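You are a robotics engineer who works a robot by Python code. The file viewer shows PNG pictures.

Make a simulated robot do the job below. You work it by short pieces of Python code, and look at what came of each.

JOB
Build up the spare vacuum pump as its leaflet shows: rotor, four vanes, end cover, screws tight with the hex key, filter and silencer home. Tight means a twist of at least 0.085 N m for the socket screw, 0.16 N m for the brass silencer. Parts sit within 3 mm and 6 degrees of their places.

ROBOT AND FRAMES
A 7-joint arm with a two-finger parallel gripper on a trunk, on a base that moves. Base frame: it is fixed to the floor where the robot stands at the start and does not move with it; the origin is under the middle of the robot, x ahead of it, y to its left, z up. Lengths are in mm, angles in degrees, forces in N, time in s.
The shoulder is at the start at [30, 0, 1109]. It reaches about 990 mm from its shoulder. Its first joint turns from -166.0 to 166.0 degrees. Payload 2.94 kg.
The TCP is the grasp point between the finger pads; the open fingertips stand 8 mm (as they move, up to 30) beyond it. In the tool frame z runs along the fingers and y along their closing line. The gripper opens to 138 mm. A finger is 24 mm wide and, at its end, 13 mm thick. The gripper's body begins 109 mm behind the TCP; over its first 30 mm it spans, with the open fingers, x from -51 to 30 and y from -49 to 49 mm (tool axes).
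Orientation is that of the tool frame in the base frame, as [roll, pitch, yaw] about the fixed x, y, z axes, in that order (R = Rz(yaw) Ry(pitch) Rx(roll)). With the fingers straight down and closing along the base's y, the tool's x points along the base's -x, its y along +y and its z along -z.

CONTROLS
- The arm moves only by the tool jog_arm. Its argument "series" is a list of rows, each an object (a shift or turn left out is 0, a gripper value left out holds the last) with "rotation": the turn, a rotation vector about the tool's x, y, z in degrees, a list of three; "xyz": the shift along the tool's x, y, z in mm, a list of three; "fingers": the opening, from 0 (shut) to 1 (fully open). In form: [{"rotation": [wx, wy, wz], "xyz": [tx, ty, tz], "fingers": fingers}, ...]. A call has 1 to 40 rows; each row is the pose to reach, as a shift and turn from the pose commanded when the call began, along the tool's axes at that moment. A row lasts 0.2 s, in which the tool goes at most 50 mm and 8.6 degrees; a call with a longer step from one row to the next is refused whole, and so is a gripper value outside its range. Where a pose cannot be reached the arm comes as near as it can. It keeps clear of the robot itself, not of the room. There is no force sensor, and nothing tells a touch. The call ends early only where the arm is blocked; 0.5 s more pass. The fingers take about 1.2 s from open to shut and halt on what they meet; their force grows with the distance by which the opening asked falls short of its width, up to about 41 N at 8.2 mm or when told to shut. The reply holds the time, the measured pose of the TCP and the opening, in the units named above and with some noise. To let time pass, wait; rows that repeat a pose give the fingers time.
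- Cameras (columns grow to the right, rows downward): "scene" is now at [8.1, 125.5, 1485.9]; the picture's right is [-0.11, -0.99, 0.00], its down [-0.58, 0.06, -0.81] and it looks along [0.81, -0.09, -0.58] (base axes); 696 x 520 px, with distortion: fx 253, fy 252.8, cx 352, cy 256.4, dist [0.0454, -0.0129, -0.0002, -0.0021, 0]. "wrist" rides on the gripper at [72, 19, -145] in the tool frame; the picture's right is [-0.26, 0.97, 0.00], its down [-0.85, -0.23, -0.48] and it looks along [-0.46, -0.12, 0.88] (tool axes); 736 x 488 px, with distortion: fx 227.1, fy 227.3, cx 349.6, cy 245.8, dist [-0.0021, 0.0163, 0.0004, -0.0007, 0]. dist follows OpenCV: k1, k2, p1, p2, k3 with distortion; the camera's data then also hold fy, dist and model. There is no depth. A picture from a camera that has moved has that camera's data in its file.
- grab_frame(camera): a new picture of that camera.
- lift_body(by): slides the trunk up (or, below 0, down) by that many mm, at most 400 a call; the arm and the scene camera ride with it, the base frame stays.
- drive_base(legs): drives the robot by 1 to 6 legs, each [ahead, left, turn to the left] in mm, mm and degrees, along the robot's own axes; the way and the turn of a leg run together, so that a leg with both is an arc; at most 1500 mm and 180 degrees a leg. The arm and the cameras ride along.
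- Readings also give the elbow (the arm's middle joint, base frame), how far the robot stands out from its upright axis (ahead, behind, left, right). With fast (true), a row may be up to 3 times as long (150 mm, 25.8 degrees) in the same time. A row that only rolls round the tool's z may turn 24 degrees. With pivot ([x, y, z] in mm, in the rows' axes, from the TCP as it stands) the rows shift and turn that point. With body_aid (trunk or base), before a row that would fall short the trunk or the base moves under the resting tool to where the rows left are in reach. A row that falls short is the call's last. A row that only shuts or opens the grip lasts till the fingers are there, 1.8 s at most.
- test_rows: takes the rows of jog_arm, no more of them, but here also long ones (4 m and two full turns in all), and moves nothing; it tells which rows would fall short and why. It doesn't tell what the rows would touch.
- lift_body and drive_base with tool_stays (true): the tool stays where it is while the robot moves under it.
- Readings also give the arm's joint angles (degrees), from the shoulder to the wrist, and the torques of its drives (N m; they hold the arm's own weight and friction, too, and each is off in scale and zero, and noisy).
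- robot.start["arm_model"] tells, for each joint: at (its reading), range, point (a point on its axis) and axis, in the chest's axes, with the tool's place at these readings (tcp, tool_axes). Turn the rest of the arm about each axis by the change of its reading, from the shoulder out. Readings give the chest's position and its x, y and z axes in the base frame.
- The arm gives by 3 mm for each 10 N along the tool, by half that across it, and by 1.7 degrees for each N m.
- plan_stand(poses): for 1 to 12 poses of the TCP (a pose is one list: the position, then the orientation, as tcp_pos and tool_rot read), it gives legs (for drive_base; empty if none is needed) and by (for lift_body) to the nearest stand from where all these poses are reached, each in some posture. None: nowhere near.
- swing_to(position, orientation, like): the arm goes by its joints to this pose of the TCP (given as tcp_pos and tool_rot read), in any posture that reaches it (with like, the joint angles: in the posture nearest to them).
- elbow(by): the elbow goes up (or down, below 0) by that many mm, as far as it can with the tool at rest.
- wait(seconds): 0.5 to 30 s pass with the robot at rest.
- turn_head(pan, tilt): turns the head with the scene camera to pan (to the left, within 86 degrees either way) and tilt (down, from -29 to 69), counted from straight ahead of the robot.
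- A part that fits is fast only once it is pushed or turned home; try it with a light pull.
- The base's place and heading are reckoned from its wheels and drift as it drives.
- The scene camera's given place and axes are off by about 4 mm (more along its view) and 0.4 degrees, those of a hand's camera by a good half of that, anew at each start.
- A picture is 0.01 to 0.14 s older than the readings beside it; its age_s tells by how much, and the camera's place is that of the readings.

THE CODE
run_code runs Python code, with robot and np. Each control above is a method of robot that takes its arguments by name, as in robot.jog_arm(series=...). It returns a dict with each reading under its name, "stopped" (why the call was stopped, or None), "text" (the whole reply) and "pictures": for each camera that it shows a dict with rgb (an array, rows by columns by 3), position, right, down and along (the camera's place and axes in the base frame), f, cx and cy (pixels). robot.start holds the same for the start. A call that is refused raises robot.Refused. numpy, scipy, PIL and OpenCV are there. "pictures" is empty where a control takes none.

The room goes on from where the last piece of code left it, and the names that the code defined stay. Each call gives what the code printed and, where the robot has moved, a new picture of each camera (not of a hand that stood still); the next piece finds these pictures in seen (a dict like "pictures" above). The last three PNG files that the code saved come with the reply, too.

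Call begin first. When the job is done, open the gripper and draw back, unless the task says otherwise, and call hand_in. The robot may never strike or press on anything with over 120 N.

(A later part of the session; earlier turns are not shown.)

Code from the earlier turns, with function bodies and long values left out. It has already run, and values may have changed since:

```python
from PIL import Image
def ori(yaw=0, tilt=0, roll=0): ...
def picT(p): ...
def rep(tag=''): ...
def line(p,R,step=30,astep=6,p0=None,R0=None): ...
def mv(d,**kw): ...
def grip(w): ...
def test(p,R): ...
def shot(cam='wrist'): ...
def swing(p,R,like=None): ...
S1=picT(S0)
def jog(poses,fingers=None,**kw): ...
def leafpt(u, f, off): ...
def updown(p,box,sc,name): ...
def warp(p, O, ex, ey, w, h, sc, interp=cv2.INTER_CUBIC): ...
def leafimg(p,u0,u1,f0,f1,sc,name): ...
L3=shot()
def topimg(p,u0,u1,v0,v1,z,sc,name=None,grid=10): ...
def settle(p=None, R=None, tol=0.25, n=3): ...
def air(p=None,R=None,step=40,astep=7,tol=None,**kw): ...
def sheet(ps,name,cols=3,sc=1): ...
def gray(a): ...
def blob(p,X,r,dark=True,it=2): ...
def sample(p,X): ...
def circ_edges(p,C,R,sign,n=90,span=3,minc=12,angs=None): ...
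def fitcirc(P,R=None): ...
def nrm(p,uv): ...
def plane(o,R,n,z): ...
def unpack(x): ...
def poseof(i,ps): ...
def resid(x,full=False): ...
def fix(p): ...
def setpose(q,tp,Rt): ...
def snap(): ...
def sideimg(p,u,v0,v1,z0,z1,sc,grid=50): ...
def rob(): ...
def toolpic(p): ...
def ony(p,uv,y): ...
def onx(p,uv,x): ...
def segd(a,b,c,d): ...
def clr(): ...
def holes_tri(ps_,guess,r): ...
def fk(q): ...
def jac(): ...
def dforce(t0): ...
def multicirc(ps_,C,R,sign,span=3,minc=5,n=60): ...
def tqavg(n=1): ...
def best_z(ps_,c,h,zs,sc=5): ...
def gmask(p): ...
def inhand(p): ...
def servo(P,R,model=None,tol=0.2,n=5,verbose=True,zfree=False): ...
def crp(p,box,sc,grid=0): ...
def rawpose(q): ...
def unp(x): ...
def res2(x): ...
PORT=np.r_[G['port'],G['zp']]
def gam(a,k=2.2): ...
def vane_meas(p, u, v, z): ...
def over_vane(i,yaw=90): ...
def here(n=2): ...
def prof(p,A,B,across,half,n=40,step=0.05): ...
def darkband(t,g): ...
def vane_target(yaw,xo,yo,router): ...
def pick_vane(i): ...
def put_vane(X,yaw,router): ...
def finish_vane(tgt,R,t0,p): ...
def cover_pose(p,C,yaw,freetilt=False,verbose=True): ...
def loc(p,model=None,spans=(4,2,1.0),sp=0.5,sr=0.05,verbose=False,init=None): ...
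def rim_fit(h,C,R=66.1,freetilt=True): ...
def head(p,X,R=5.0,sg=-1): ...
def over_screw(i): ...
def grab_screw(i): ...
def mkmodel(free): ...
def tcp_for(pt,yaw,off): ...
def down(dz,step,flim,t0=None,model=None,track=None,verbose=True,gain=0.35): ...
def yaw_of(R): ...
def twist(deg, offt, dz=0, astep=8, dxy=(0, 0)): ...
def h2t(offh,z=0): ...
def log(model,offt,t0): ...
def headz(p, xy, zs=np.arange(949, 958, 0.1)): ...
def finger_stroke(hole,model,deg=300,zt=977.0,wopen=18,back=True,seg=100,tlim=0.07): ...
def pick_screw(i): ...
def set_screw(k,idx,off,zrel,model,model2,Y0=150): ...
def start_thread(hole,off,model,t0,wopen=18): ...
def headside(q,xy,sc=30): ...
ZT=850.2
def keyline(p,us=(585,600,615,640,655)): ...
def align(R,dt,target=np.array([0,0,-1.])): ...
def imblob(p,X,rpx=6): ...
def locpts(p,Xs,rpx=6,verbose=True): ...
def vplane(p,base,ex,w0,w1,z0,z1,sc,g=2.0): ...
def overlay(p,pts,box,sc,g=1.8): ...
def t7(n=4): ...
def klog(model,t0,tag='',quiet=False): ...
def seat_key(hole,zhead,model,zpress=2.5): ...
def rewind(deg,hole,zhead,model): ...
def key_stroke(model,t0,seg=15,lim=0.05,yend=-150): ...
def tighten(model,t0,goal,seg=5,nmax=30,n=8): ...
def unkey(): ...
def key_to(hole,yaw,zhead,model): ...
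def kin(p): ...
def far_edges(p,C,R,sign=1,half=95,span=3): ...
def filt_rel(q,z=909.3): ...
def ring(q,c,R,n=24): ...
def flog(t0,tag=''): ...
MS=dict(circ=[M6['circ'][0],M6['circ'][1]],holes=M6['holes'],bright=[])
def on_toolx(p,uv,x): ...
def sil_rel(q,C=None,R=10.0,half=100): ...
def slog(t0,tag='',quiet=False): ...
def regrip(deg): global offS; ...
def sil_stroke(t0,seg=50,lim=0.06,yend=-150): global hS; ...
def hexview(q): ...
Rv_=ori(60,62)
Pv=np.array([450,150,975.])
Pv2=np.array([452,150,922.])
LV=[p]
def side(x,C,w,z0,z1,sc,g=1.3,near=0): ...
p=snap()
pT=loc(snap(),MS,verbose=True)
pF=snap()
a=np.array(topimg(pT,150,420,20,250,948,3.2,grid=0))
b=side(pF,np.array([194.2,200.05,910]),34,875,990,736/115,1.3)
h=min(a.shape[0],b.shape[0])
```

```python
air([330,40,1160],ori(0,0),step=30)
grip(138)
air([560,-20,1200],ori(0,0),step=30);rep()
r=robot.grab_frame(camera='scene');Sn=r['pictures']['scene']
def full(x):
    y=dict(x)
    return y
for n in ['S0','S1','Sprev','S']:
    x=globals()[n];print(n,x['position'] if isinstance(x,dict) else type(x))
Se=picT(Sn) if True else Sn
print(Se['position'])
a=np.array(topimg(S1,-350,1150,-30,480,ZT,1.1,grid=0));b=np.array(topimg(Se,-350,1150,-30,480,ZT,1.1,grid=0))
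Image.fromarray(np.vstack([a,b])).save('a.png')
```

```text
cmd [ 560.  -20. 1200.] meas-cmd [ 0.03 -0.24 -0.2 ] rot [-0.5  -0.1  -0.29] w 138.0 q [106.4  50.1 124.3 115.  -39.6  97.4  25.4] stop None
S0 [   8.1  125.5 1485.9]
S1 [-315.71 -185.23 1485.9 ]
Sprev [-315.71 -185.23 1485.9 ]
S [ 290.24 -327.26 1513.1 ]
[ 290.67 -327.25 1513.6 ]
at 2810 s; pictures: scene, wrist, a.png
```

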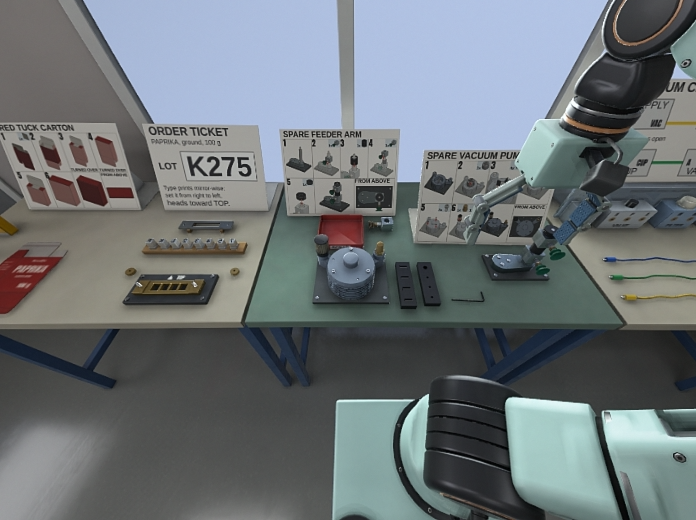

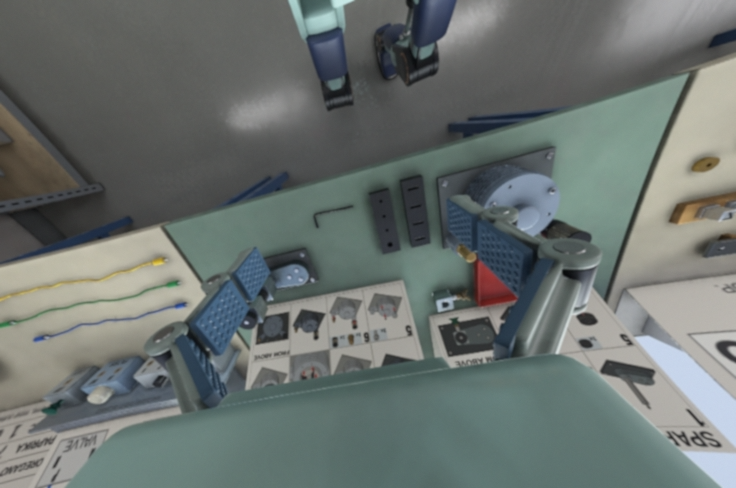

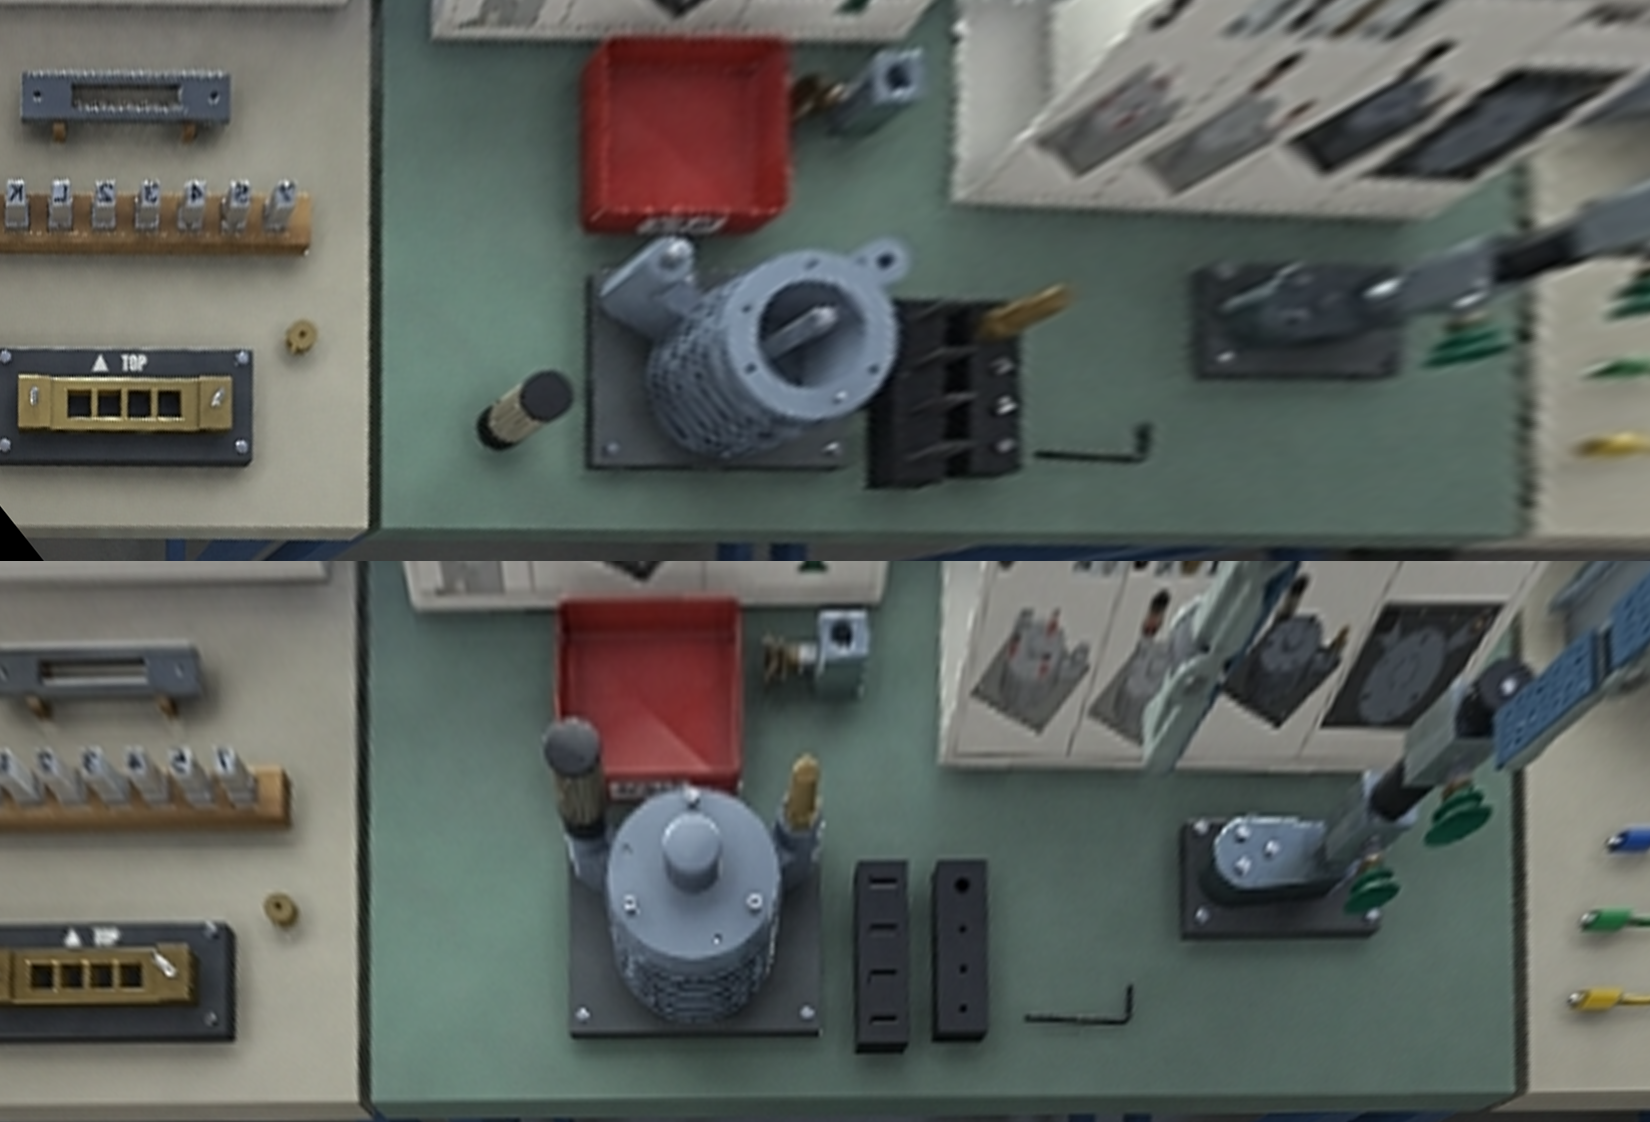

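Request:
hand_in()

```text
Handed in.
```

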